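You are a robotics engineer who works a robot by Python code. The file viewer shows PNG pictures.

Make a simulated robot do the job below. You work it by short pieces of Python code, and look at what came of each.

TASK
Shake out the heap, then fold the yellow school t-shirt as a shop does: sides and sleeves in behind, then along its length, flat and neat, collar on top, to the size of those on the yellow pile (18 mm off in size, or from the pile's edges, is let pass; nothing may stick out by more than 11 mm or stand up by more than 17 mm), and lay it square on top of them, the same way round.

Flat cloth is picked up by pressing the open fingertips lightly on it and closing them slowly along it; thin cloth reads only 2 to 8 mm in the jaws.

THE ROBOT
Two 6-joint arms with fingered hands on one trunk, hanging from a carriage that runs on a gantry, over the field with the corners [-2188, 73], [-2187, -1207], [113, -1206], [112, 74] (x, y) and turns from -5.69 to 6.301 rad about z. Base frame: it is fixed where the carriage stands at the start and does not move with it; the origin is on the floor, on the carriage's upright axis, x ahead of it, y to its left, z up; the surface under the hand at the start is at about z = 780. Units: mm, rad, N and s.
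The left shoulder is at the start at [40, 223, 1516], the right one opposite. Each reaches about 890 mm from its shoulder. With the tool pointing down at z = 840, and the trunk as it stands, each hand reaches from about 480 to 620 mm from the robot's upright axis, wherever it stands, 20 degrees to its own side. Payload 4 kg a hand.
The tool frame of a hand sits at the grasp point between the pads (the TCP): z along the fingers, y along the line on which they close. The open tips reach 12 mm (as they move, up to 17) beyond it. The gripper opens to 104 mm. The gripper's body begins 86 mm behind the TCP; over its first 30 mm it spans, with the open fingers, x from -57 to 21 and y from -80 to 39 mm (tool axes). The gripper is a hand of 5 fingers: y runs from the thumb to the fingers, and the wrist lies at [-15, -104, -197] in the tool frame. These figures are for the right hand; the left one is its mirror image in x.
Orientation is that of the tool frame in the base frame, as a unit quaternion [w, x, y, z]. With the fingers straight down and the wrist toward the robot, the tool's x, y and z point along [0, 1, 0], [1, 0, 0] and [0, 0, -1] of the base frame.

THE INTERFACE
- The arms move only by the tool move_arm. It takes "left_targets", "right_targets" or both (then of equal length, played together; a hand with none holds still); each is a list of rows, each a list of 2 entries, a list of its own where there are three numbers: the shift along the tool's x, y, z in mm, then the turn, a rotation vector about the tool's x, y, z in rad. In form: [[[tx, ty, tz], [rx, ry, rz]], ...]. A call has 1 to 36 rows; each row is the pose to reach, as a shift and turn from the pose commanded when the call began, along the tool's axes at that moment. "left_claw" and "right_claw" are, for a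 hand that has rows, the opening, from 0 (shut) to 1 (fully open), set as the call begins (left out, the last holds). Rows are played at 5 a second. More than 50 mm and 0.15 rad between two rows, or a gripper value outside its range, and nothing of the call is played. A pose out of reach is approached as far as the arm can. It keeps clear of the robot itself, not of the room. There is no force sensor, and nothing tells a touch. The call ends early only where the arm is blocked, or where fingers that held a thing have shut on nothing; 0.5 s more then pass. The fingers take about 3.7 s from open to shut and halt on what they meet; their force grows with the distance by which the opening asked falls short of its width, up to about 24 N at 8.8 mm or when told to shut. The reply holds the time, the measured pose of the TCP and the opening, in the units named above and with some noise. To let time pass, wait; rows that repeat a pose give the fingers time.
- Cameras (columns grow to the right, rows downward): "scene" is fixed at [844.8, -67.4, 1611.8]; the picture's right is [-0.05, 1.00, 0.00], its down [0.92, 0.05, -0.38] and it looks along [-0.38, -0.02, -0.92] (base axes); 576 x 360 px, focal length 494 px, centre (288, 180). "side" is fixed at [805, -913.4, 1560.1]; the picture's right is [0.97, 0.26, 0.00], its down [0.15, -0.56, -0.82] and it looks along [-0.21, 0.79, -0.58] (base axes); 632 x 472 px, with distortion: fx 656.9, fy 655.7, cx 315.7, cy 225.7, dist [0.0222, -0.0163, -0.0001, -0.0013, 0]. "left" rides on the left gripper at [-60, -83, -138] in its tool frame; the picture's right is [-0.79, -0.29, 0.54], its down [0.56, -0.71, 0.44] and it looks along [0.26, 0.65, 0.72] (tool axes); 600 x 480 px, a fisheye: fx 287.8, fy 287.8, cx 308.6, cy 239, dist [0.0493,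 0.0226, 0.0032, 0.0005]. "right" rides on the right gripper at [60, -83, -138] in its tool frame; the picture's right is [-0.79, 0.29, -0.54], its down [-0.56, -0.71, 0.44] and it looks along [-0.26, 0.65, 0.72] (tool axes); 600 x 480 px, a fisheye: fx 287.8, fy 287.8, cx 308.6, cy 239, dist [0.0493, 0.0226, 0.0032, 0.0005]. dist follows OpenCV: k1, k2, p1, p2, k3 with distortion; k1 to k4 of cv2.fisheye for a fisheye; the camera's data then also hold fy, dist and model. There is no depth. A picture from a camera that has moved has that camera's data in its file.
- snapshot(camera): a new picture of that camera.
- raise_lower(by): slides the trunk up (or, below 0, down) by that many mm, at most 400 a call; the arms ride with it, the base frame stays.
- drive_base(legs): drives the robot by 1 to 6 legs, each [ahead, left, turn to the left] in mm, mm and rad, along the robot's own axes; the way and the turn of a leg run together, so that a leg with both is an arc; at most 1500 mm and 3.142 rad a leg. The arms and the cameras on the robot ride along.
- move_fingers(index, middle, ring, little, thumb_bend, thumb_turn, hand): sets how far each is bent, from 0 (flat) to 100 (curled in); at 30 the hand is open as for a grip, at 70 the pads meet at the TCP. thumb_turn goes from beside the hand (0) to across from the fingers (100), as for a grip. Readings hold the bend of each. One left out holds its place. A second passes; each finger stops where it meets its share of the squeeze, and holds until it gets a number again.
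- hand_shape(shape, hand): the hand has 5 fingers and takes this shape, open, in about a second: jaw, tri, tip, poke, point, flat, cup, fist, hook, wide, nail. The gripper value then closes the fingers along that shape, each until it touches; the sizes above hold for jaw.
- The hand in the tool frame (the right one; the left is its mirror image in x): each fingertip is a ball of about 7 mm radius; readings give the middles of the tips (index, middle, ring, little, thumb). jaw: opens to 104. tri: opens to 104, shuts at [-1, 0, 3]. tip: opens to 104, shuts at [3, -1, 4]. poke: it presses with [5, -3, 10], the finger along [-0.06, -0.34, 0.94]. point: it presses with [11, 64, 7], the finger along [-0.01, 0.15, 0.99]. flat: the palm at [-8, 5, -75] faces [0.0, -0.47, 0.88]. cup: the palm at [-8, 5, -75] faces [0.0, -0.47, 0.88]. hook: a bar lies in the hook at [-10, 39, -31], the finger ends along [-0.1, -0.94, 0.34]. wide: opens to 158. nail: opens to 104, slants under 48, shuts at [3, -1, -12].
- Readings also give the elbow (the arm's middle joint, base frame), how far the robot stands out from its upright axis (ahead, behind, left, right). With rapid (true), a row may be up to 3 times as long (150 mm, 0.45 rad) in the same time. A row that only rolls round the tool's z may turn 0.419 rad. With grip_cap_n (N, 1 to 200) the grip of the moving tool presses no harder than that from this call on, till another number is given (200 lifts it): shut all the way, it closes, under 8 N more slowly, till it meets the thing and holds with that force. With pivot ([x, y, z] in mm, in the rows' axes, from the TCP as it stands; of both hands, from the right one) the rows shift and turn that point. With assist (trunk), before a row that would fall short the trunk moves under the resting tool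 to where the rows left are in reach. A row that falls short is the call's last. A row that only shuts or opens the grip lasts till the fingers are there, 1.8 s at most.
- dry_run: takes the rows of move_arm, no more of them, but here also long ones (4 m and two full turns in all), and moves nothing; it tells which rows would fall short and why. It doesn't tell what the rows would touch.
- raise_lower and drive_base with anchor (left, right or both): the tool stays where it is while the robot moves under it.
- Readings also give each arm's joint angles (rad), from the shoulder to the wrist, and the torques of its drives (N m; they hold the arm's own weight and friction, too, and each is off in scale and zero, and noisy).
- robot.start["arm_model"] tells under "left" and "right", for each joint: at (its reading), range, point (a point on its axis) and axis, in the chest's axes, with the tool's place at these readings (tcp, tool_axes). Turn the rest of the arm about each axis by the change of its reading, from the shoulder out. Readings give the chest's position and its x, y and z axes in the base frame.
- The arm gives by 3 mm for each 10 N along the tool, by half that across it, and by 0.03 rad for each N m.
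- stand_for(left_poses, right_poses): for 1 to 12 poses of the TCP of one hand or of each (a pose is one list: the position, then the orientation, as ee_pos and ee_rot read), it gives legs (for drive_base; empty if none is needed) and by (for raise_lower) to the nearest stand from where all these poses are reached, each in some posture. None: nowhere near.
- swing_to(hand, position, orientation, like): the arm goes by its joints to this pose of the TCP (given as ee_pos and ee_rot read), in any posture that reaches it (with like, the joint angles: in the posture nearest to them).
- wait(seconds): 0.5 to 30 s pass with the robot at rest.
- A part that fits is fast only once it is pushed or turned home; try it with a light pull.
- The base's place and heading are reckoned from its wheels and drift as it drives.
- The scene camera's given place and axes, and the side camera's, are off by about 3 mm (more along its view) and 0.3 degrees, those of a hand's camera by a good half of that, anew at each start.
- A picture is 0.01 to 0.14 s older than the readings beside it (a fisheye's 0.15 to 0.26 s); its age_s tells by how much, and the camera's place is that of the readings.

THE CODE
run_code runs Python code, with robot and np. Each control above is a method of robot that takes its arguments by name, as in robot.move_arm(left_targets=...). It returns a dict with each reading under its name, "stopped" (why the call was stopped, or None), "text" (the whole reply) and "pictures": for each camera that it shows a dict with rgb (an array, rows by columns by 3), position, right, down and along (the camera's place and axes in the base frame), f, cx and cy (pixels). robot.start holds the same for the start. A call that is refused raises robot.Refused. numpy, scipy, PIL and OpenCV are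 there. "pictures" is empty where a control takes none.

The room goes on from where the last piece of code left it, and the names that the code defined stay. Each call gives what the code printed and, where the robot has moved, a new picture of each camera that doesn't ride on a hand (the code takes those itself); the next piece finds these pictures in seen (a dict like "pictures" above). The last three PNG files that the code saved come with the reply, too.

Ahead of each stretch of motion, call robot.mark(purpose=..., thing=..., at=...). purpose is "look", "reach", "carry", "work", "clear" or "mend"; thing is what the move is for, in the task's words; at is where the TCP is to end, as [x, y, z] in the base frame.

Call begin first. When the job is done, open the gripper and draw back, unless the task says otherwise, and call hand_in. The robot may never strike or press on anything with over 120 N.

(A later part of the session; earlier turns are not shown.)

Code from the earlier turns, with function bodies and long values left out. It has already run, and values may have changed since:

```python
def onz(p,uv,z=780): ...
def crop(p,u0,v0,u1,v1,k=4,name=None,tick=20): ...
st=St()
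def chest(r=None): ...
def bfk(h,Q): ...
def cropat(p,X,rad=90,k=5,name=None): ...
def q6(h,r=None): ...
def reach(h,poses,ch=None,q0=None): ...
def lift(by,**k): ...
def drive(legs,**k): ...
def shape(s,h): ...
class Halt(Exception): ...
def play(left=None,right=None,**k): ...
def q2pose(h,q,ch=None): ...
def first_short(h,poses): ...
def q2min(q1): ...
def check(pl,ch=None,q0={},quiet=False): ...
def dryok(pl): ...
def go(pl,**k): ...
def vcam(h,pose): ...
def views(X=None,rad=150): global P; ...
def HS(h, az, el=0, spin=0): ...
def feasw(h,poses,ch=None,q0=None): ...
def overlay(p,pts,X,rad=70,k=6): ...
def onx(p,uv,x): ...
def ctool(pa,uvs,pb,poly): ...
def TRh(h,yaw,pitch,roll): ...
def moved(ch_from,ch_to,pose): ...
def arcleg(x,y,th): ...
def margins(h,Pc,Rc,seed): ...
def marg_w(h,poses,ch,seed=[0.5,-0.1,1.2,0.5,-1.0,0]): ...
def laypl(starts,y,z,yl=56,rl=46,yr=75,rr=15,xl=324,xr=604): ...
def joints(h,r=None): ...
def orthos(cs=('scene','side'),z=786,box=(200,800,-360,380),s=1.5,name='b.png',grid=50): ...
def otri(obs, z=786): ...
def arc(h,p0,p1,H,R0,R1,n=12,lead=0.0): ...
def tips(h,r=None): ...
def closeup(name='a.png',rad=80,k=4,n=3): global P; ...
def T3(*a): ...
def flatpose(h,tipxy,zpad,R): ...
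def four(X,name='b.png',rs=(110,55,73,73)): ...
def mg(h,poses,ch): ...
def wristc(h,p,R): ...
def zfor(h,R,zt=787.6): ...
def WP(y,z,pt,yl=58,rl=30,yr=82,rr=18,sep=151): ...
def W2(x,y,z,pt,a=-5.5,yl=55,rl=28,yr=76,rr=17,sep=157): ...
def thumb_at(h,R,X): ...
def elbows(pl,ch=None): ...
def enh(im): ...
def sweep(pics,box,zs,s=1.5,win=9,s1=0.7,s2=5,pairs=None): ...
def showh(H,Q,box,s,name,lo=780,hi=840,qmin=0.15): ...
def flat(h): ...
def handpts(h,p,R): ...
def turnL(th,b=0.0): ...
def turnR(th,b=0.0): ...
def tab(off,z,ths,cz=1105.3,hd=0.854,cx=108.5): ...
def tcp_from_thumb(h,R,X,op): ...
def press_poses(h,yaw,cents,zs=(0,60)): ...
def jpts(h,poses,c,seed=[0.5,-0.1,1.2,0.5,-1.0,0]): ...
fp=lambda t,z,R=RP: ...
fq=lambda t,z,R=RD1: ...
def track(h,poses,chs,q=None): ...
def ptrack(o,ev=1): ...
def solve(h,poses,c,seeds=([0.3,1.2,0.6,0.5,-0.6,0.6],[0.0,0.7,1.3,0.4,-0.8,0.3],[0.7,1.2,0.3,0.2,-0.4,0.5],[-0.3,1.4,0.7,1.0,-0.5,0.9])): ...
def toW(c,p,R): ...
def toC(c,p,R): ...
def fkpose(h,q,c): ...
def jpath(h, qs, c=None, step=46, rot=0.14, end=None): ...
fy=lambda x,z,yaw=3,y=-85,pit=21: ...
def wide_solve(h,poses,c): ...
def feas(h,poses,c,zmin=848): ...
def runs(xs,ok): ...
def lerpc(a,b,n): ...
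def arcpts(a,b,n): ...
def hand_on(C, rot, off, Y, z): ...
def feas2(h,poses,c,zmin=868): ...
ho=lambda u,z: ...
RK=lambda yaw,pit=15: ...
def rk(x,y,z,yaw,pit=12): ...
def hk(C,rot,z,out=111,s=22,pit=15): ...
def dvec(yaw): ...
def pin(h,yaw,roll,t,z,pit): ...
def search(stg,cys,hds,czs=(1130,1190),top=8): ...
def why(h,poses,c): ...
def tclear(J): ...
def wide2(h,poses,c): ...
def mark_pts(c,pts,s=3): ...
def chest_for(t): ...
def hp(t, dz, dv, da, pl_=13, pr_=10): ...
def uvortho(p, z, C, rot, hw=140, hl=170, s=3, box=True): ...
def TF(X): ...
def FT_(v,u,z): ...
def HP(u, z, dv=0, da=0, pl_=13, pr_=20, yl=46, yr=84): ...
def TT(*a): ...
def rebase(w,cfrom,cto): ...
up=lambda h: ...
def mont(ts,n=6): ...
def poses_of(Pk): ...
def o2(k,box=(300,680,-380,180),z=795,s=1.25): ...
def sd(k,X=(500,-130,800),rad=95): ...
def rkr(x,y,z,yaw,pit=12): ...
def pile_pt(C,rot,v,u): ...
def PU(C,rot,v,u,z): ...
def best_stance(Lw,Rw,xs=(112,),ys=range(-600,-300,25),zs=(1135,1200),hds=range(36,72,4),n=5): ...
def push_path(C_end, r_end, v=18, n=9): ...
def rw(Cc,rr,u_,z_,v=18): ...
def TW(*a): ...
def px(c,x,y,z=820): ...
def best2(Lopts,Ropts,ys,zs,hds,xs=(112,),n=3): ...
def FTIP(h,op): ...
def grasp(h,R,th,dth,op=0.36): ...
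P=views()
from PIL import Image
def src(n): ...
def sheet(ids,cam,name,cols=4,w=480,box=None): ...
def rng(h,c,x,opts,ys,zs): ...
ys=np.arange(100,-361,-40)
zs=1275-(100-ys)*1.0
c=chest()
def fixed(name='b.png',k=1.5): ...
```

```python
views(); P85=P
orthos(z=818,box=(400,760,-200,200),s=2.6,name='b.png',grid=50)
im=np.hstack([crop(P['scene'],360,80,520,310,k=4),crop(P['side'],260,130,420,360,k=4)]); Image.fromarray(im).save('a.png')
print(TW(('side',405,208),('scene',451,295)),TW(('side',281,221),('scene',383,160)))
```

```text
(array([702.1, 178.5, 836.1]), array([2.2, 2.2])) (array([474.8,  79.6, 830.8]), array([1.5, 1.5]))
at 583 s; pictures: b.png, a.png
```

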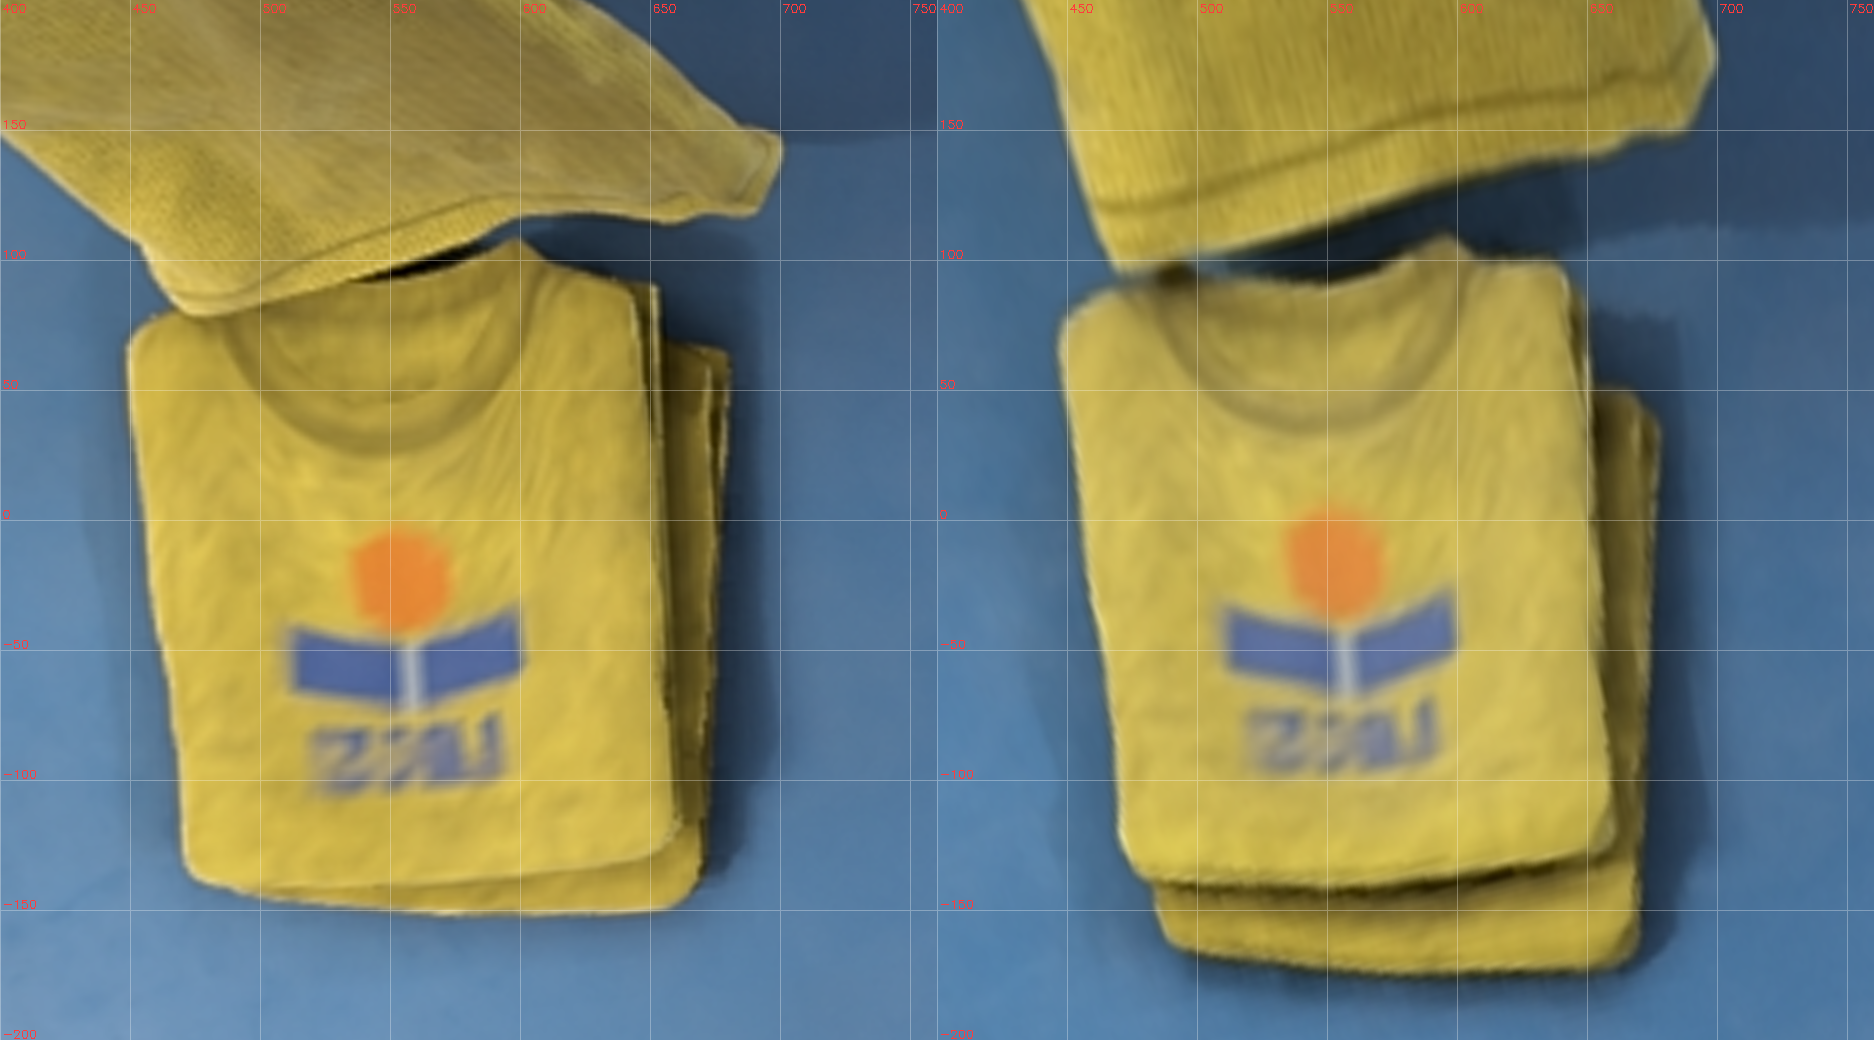

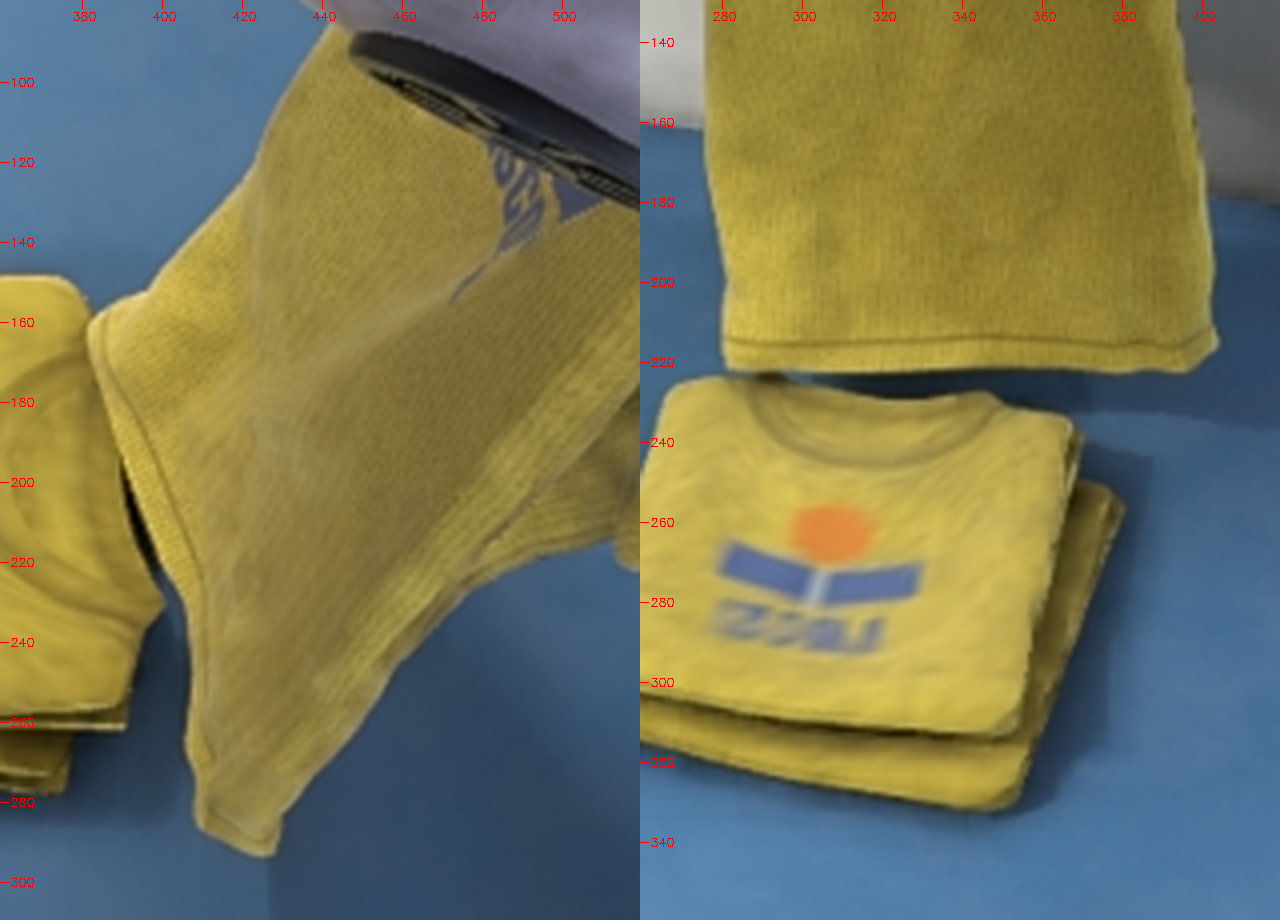

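```python
c=chest()
drive([arcleg(c[0],c[1]+70,c[3])])
lift(-30)
c=chest()
drive([arcleg(c[0]+4,c[1]-215,c[3])])
views(); P86=P
im=np.hstack([crop(P['scene'],230,80,520,330,k=4),crop(P['side'],230,110,430,360,k=4)]); Image.fromarray(im).save('b.png')
```

```text
t 584.7 stopped None chest [  97.4   -244.    1589.6      0.872]
  left [ 456.6  238.5 1275.4] err [0. 0. 0.] rot err 0.000 w 0.0 q [ 0.45 -0.14  0.    1.62  0.66 -1.43  0.8 ] elb [102.0, 35.0, 1296.0]
  right [ 625.8  244.1 1270.5] err [0. 0. 0.] rot err 0.000 w 0.0 q [ 0.96 -0.07  0.    0.86  0.53 -1.34  0.41] elb [468.0, -113.0, 1417.0]
t 585.7 stopped None chest [  97.5   -243.9   1560.1      0.872]
  left [ 456.7  238.5 1245.9] err [0. 0. 0.] rot err 0.000 w 0.0 q [ 0.45 -0.14  0.    1.62  0.66 -1.43  0.8 ] elb [102.0, 35.0, 1267.0]
  right [ 625.7  244.2 1240.7] err [0. 0. 0.] rot err 0.000 w 0.0 q [ 0.96 -0.07  0.    0.86  0.53 -1.34  0.41] elb [467.0, -113.0, 1387.0]
t 587.6 stopped None chest [ 100.    -459.4   1560.1      0.872]
  left [ 459.2   22.9 1245.5] err [0. 0. 0.] rot err 0.000 w 0.0 q [ 0.45 -0.14  0.    1.62  0.66 -1.43  0.8 ] elb [104.0, -181.0, 1267.0]
  right [ 628.1   28.5 1240.1] err [0. 0. 0.] rot err 0.000 w 0.0 q [ 0.96 -0.07  0.    0.86  0.53 -1.34  0.41] elb [470.0, -329.0, 1387.0]
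at 588 s; pictures: scene, side, a.png, b.png
```

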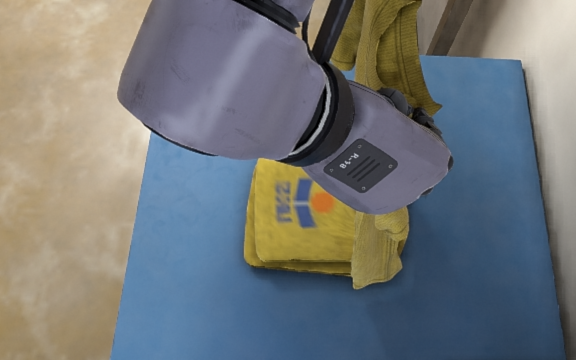

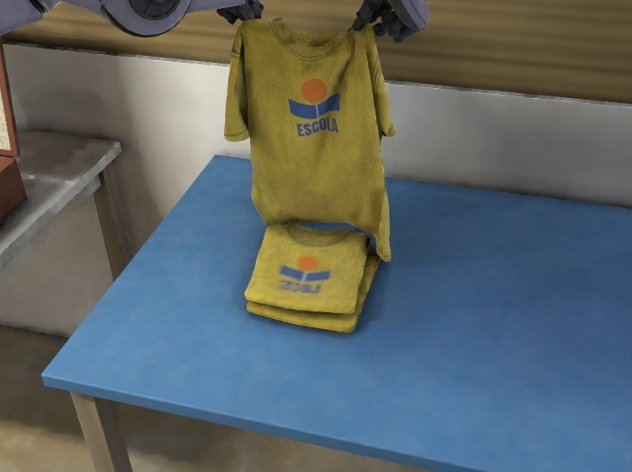

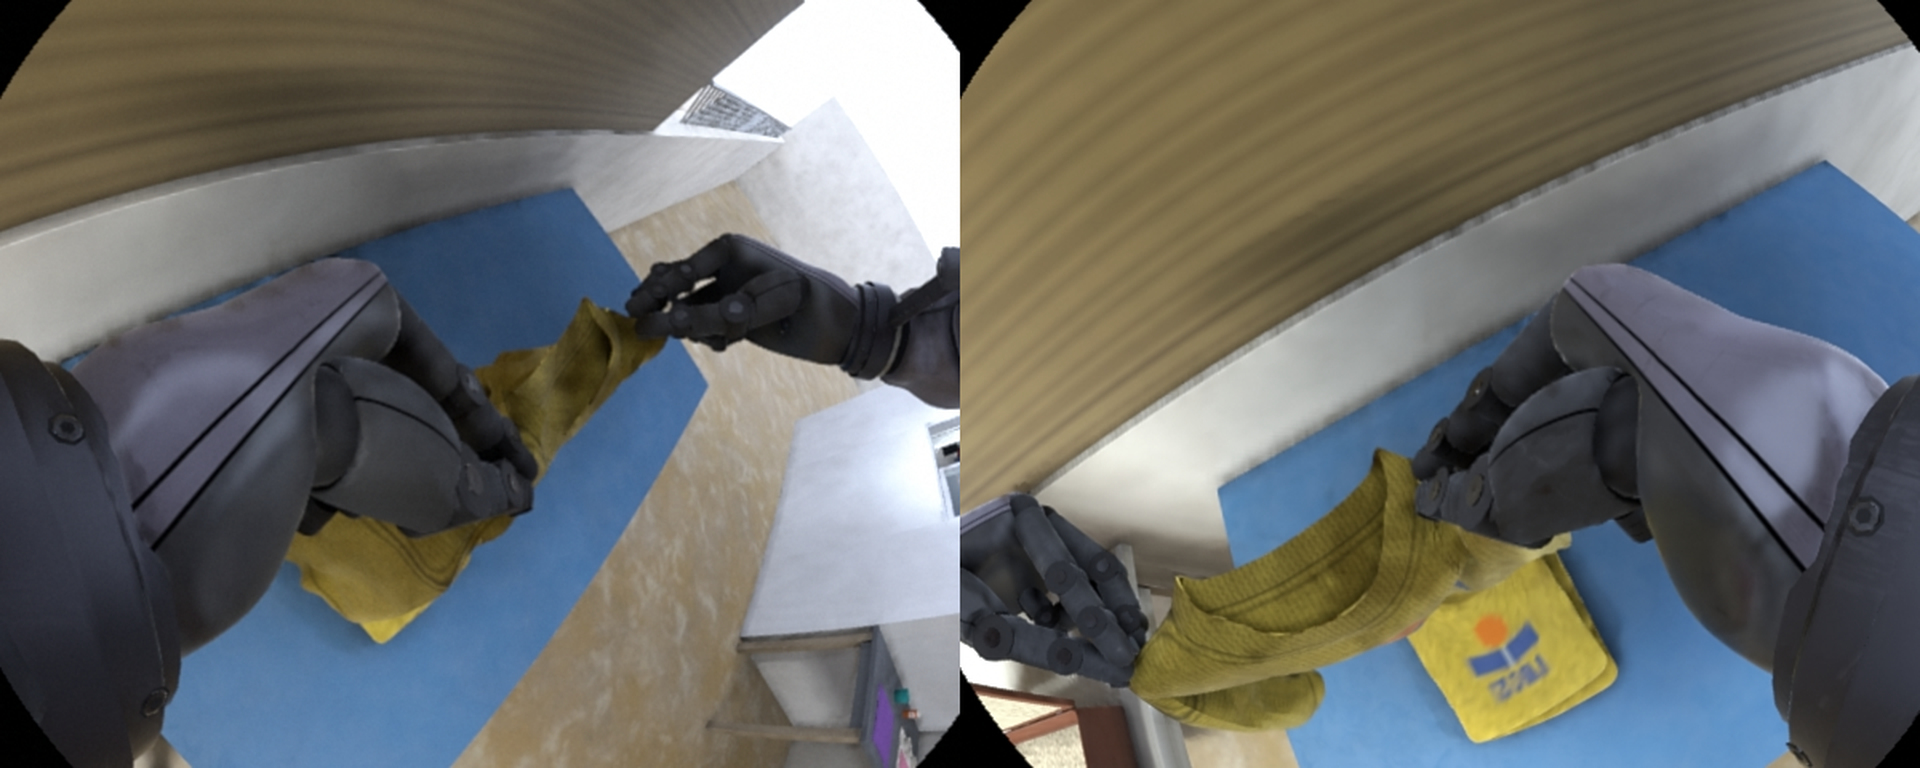

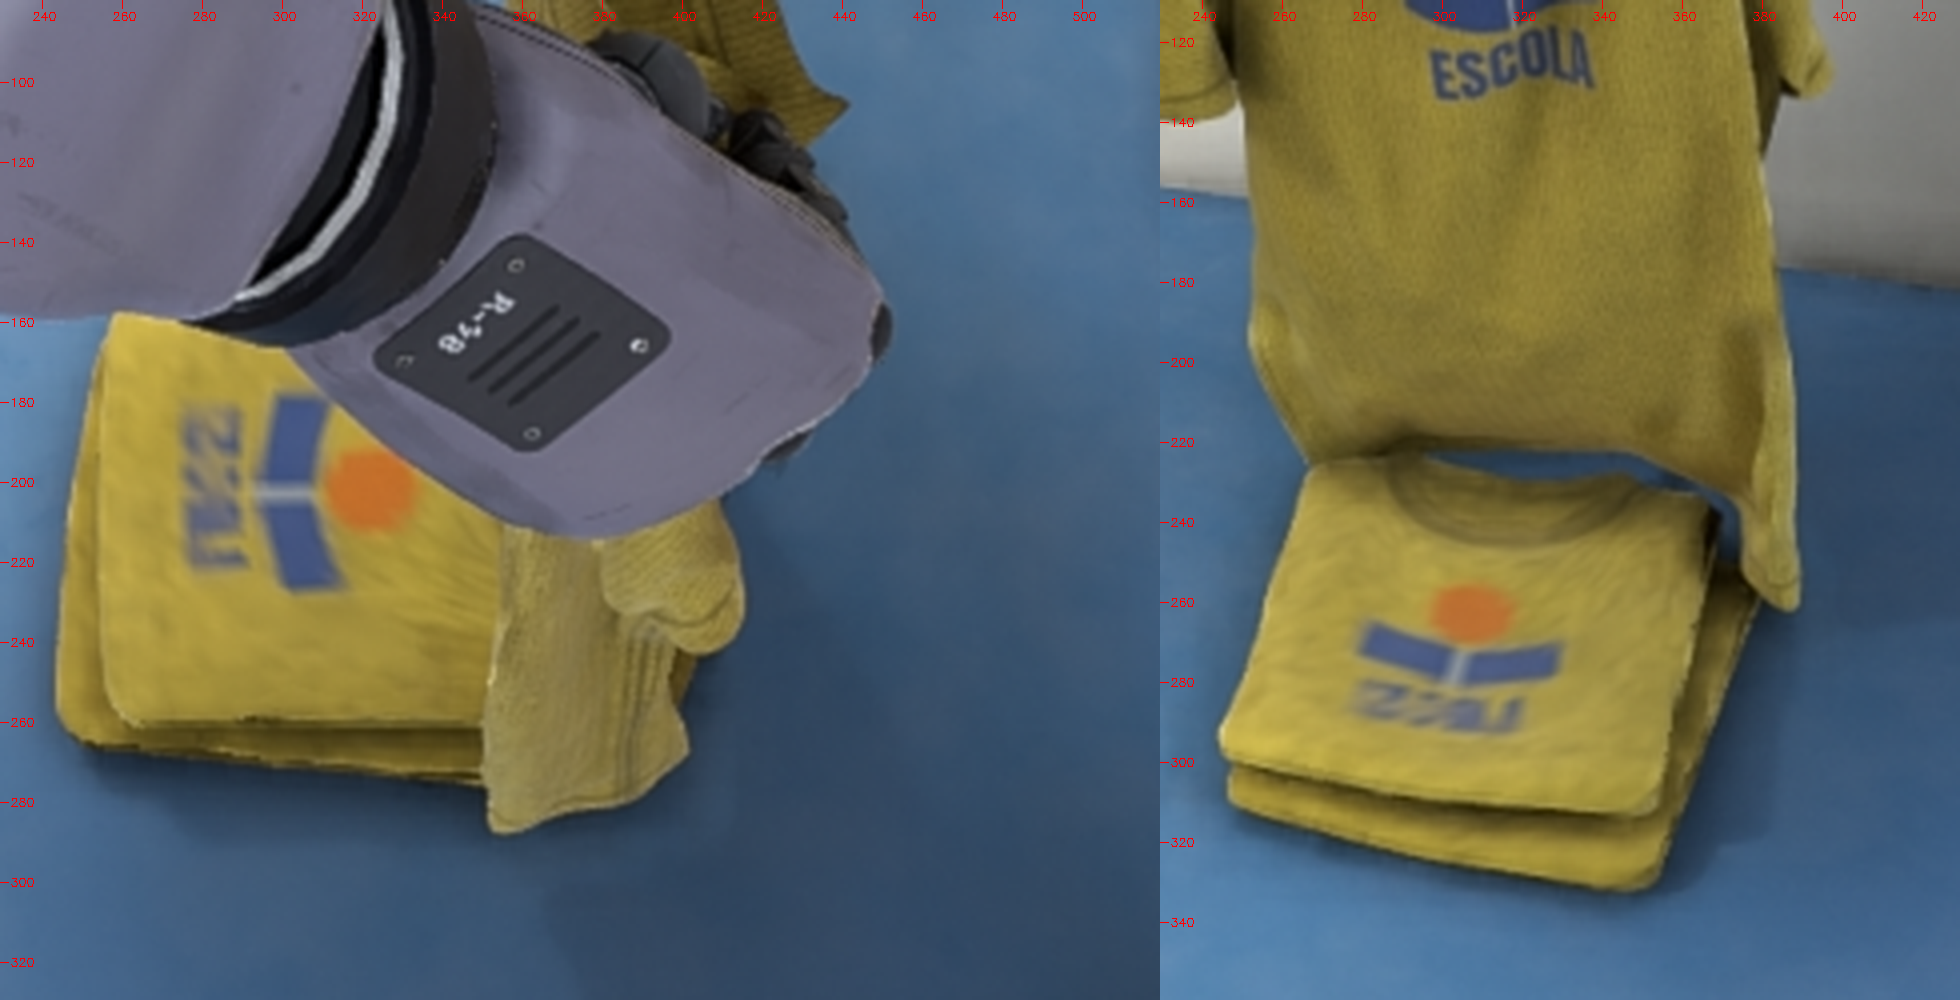

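```python
c=chest()
robot.mark(purpose='carry',thing='yellow school t-shirt',at=[470,-130,1080])
lift(-35)
drive([arcleg(c[0]+5,c[1]-70,c[3])])
lift(-75)
drive([arcleg(c[0]+11,c[1]-150,c[3])])
lift(-60)
views(); P87=P
im=np.hstack([crop(P['scene'],180,80,470,330,k=4),crop(P['side'],220,110,420,360,k=4)]); Image.fromarray(im).save('b.png')
```

```text
t 588.8 stopped None chest [ 100.    -459.8   1525.4      0.872]
  left [ 459.2   22.4 1210.9] err [0. 0. 0.] rot err 0.000 w 0.0 q [ 0.45 -0.14  0.    1.62  0.66 -1.43  0.8 ] elb [104.0, -181.0, 1232.0]
  right [ 628.1   28.1 1205.8] err [0. 0. 0.] rot err 0.000 w 0.0 q [ 0.96 -0.07  0.    0.86  0.53 -1.34  0.41] elb [470.0, -329.0, 1352.0]
t 590.0 stopped None chest [ 105.4   -528.9   1525.4      0.872]
  left [ 464.5  -46.7 1210.4] err [0. 0. 0.] rot err 0.000 w 0.0 q [ 0.45 -0.14  0.    1.62  0.66 -1.43  0.8 ] elb [110.0, -250.0, 1232.0]
  right [ 633.3  -41.  1205.2] err [0. 0. 0.] rot err 0.000 w 0.0 q [ 0.96 -0.07  0.    0.86  0.53 -1.34  0.41] elb [475.0, -398.0, 1352.0]
t 591.5 stopped None chest [ 105.5   -528.8   1450.5      0.872]
  left [ 464.9  -46.7 1136.7] err [0. 0. 0.] rot err 0.000 w 0.0 q [ 0.45 -0.14  0.    1.62  0.66 -1.43  0.8 ] elb [110.0, -250.0, 1157.0]
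  right [ 633.4  -40.8 1130.7] err [0. 0. 0.] rot err 0.000 w 0.0 q [ 0.96 -0.07  0.    0.86  0.53 -1.34  0.41] elb [475.0, -398.0, 1277.0]
t 592.8 stopped None chest [ 110.4   -608.5   1450.5      0.872]
  left [ 469.5 -126.6 1135.7] err [0. 0. 0.] rot err 0.000 w 0.0 q [ 0.45 -0.14  0.    1.62  0.66 -1.43  0.8 ] elb [115.0, -330.0, 1157.0]
  right [ 638.2 -120.7 1130.2] err [0. 0. 0.] rot err 0.000 w 0.0 q [ 0.96 -0.07  0.    0.86  0.53 -1.34  0.41] elb [480.0, -478.0, 1277.0]
t 594.1 stopped None chest [ 110.5   -608.4   1390.4      0.872]
  left [ 469.9 -126.4 1077. ] err [0. 0. 0.] rot err 0.000 w 0.0 q [ 0.45 -0.14  0.    1.62  0.66 -1.43  0.8 ] elb [115.0, -330.0, 1097.0]
  right [ 638.3 -120.1 1071.5] err [0. 0. 0.] rot err 0.000 w 0.0 q [ 0.96 -0.07  0.    0.86  0.53 -1.35  0.42] elb [480.0, -478.0, 1217.0]
at 594 s; pictures: scene, side, a.png, b.png
```

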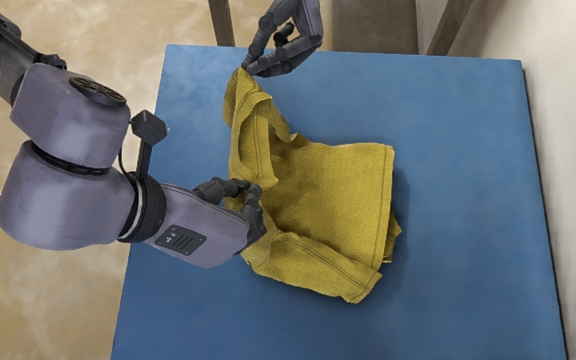

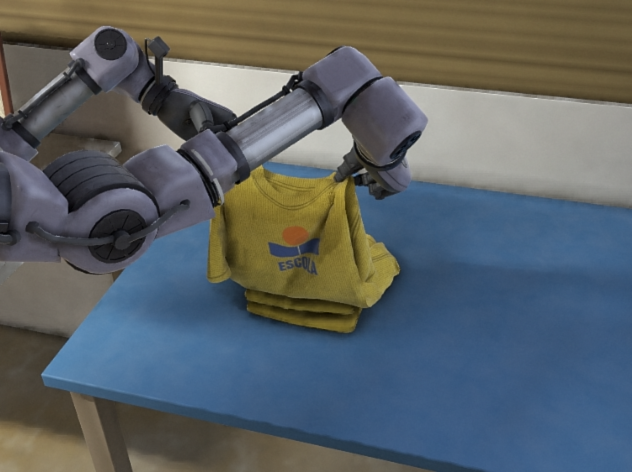

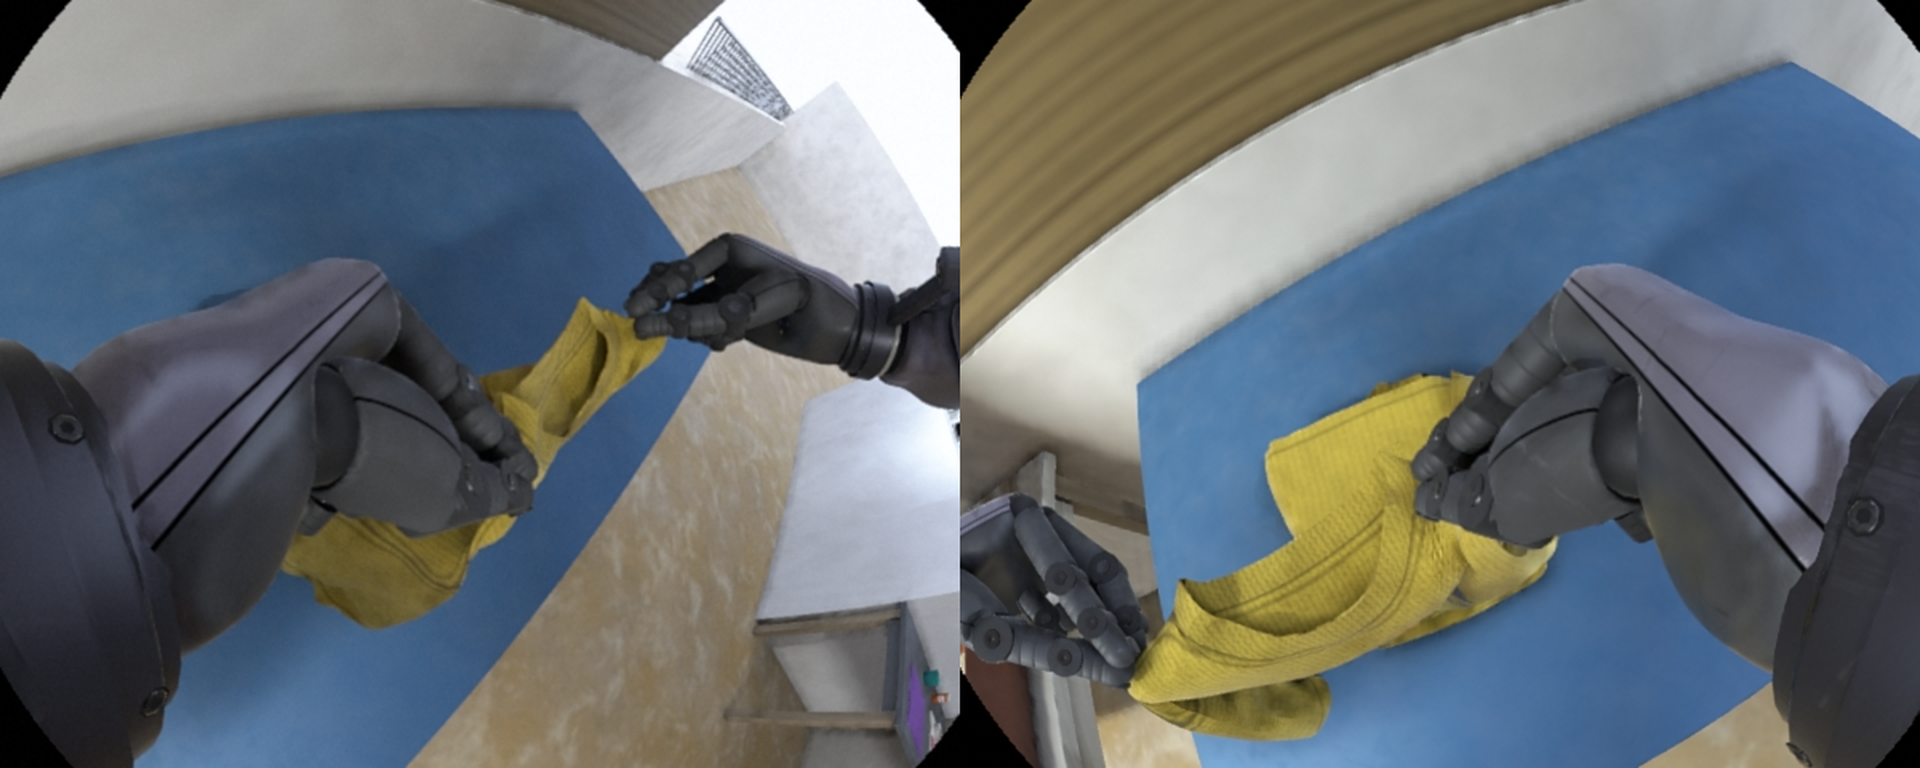

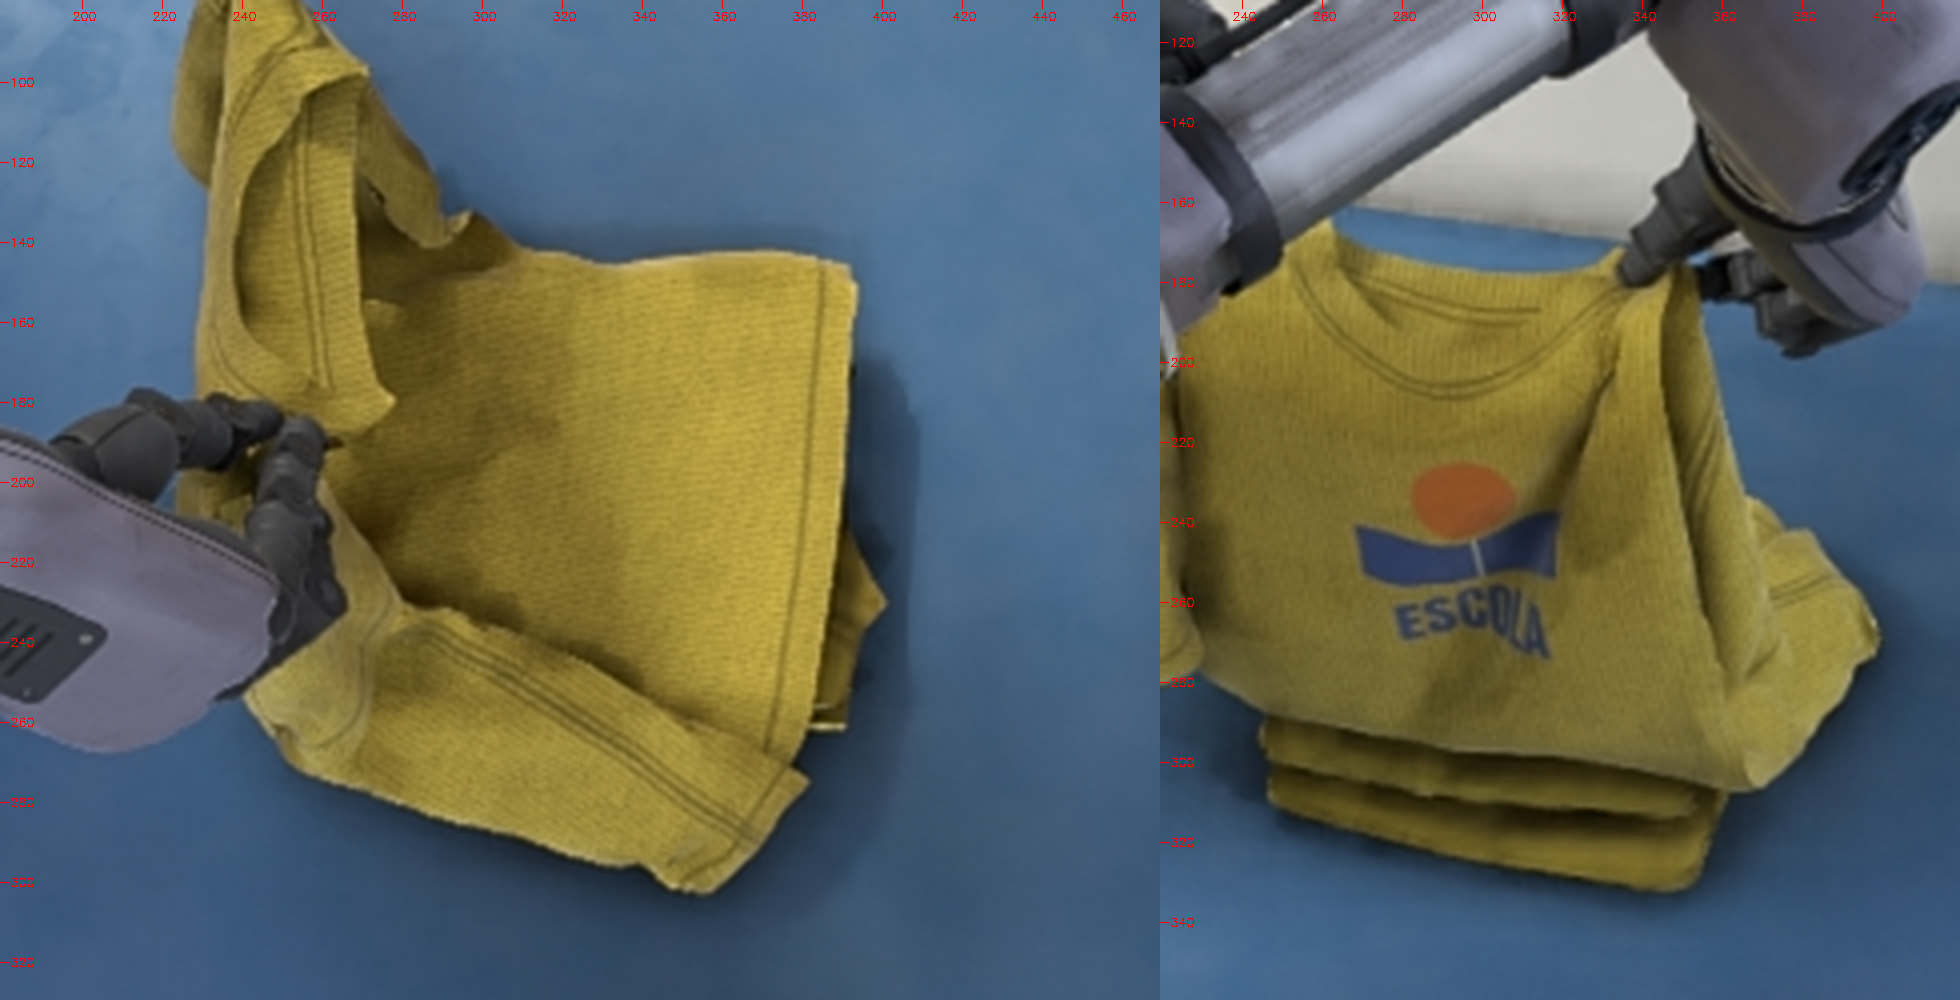

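```python
c=chest()
robot.mark(purpose='carry',thing='yellow school t-shirt',at=[475,-320,900])
drive([arcleg(112,c[1]-105,c[3])])
lift(-100)
drive([arcleg(112,c[1]-180,c[3])])
lift(-70)
views(); P88=P
im=np.hstack([crop(P['scene'],100,70,430,320,k=3),crop(P['side'],130,180,430,430,k=3)]); Image.fromarray(im).save('b.png')
orthos(z=810,box=(280,820,-420,160),s=1.7,name='c.png',grid=50)
```

```text
t 595.7 stopped None chest [ 112.1   -714.3   1390.4      0.872]
  left [ 471.2 -232.5 1076. ] err [0. 0. 0.] rot err 0.000 w 0.0 q [ 0.45 -0.14  0.    1.62  0.66 -1.43  0.8 ] elb [117.0, -435.0, 1097.0]
  right [ 639.6 -226.3 1070.4] err [0. 0. 0.] rot err 0.000 w 0.0 q [ 0.96 -0.07  0.    0.86  0.53 -1.34  0.41] elb [482.0, -583.0, 1217.0]
t 597.5 stopped None chest [ 112.3   -714.2   1290.3      0.872]
  left [ 471.8 -232.2  977.3] err [0. 0. 0.] rot err 0.000 w 0.0 q [ 0.45 -0.14  0.    1.62  0.66 -1.43  0.8 ] elb [117.0, -436.0, 997.0]
  right [ 639.9 -225.9  971.9] err [0. 0. 0.] rot err 0.000 w 0.0 q [ 0.96 -0.07  0.    0.87  0.53 -1.35  0.42] elb [482.0, -584.0, 1117.0]
t 598.8 stopped None chest [ 112.2   -788.6   1290.2      0.872]
  left [ 471.4 -306.9  976. ] err [0. 0. 0.] rot err 0.000 w 0.0 q [ 0.45 -0.14  0.    1.62  0.66 -1.43  0.8 ] elb [117.0, -509.0, 997.0]
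  right [ 639.6 -300.7  970.7] err [0. 0. 0.] rot err 0.000 w 0.0 q [ 0.96 -0.07  0.    0.87  0.53 -1.35  0.42] elb [482.0, -657.0, 1116.0]
t 600.2 stopped None chest [ 112.4   -788.1   1220.3      0.872]
  left [ 472.  -306.1  907.3] err [0. 0. 0.] rot err 0.000 w 0.0 q [ 0.45 -0.14  0.    1.62  0.66 -1.43  0.8 ] elb [117.0, -510.0, 927.0]
  right [ 639.8 -299.7  901.7] err [0. 0. 0.] rot err 0.000 w 0.0 q [ 0.96 -0.07  0.    0.87  0.53 -1.35  0.42] elb [481.0, -658.0, 1046.0]
at 600 s; pictures: scene, side, a.png, b.png, c.png
```

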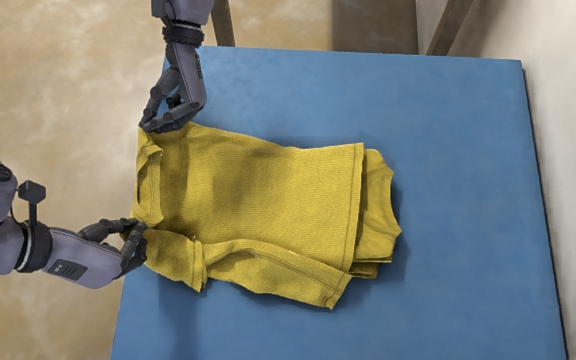

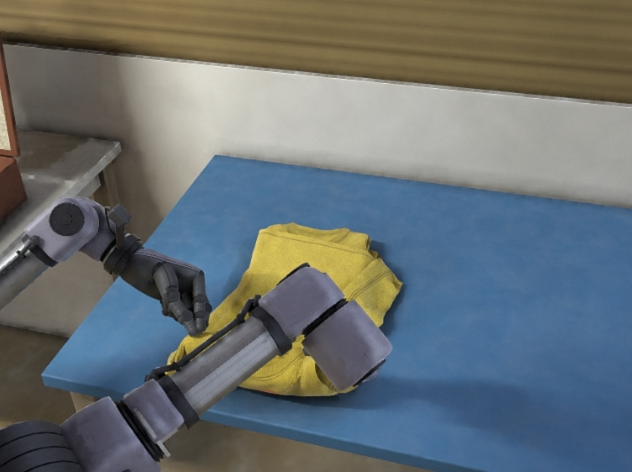

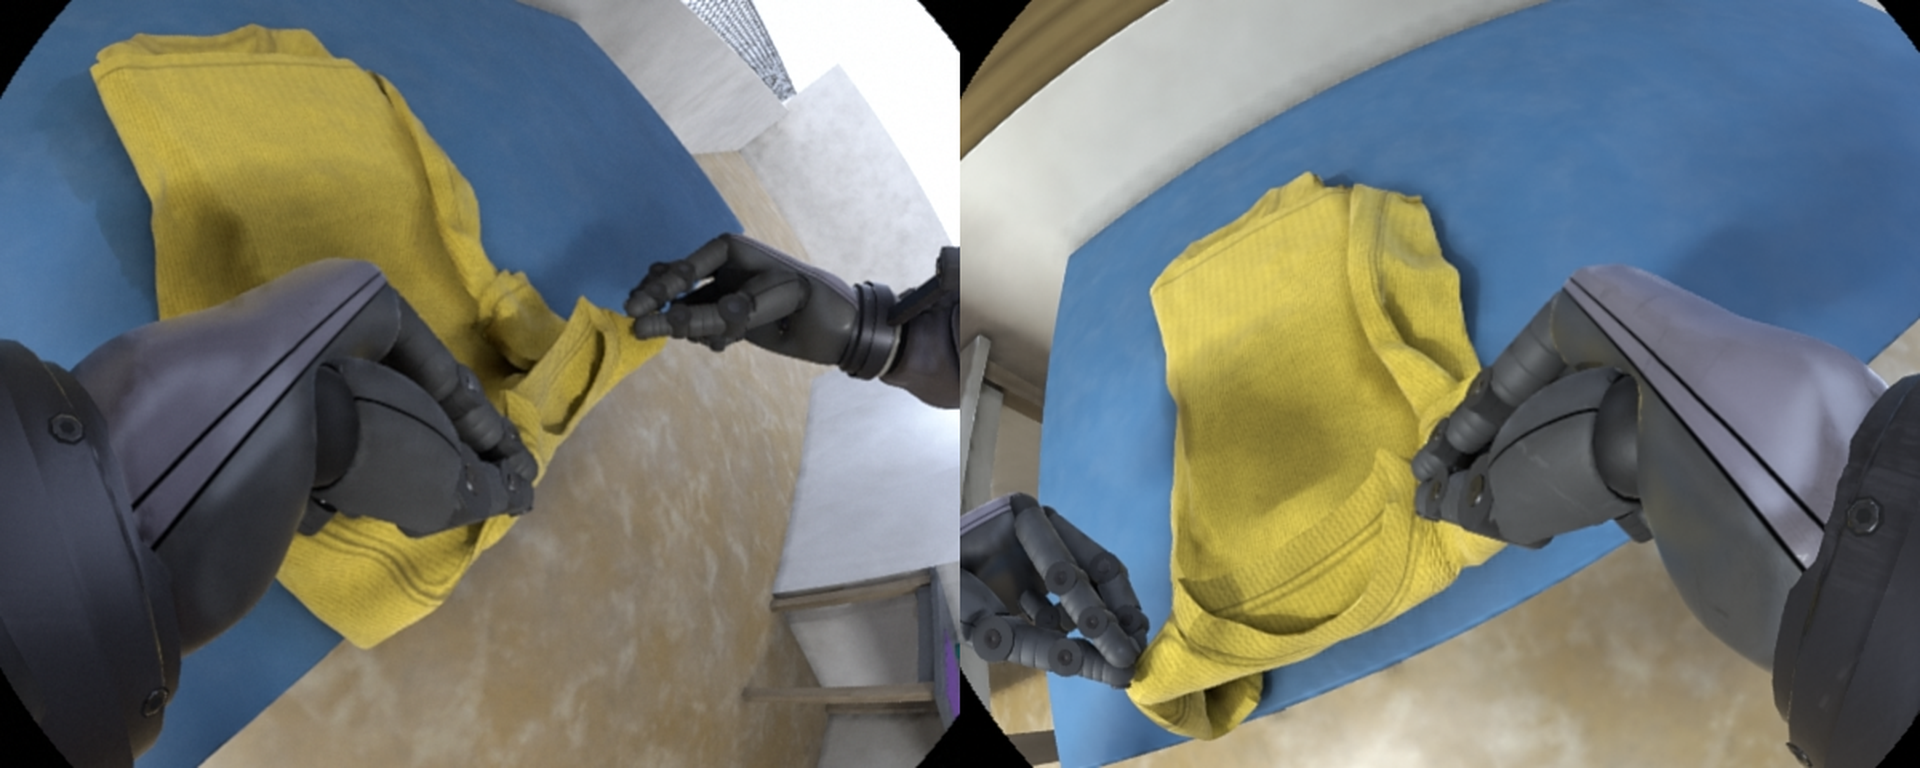

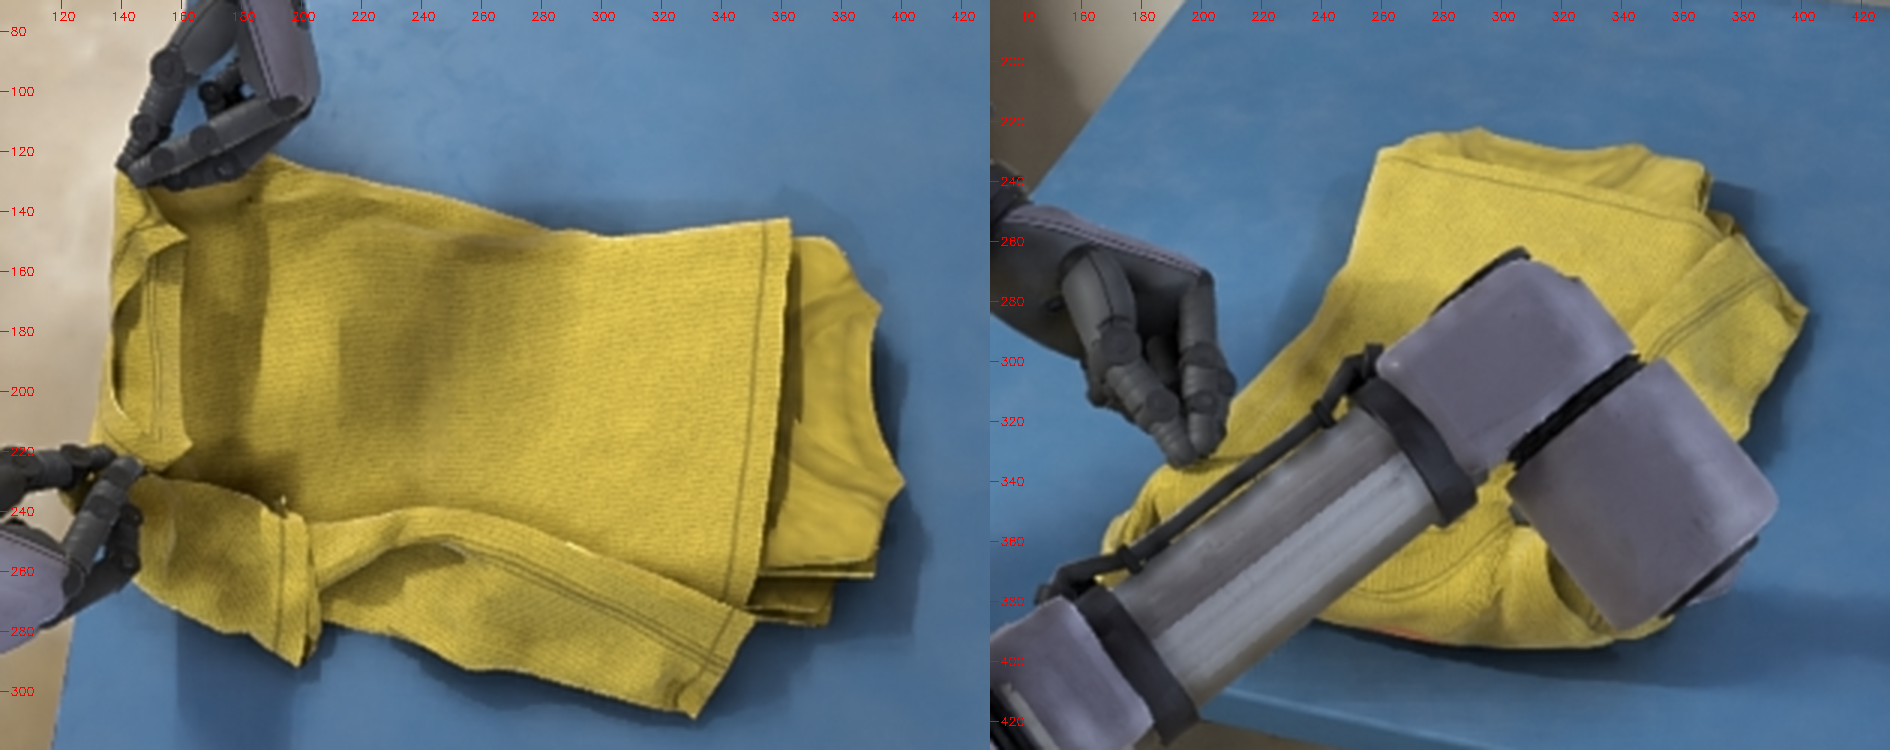

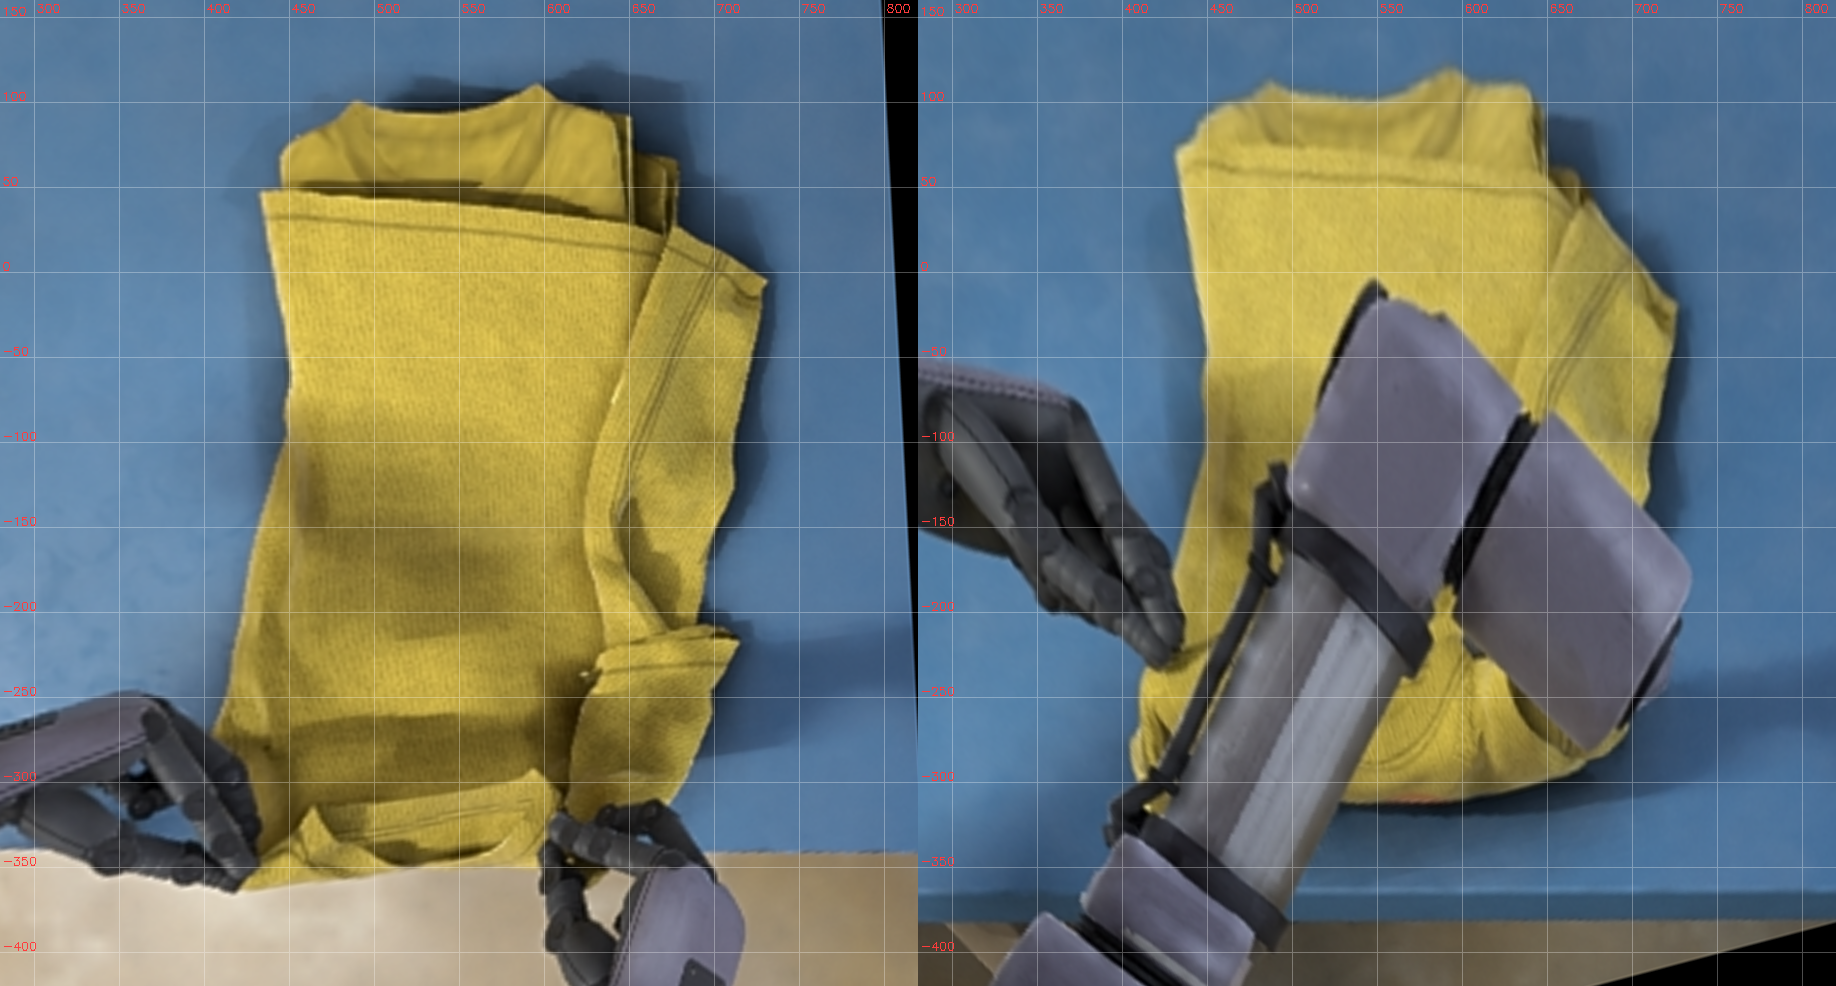

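```python
print(st.r['time_s'], st.r['left_ee_pos'], st.r['right_ee_pos'], chest())
views(); P88=P
crop(P['left'],30,0,330,260,k=5,name='a.png')
crop(P['right'],100,90,380,480,k=4,name='b.png')
crop(P['side'],150,200,420,410,k=5,name='c.png')
```

```text
600.2 [472.0, -306.1, 907.3] [639.8, -299.7, 901.7] (112.4, -788.1, 1220.3, 0.8721273136275981)
at 604 s; pictures: a.png, b.png, c.png
```

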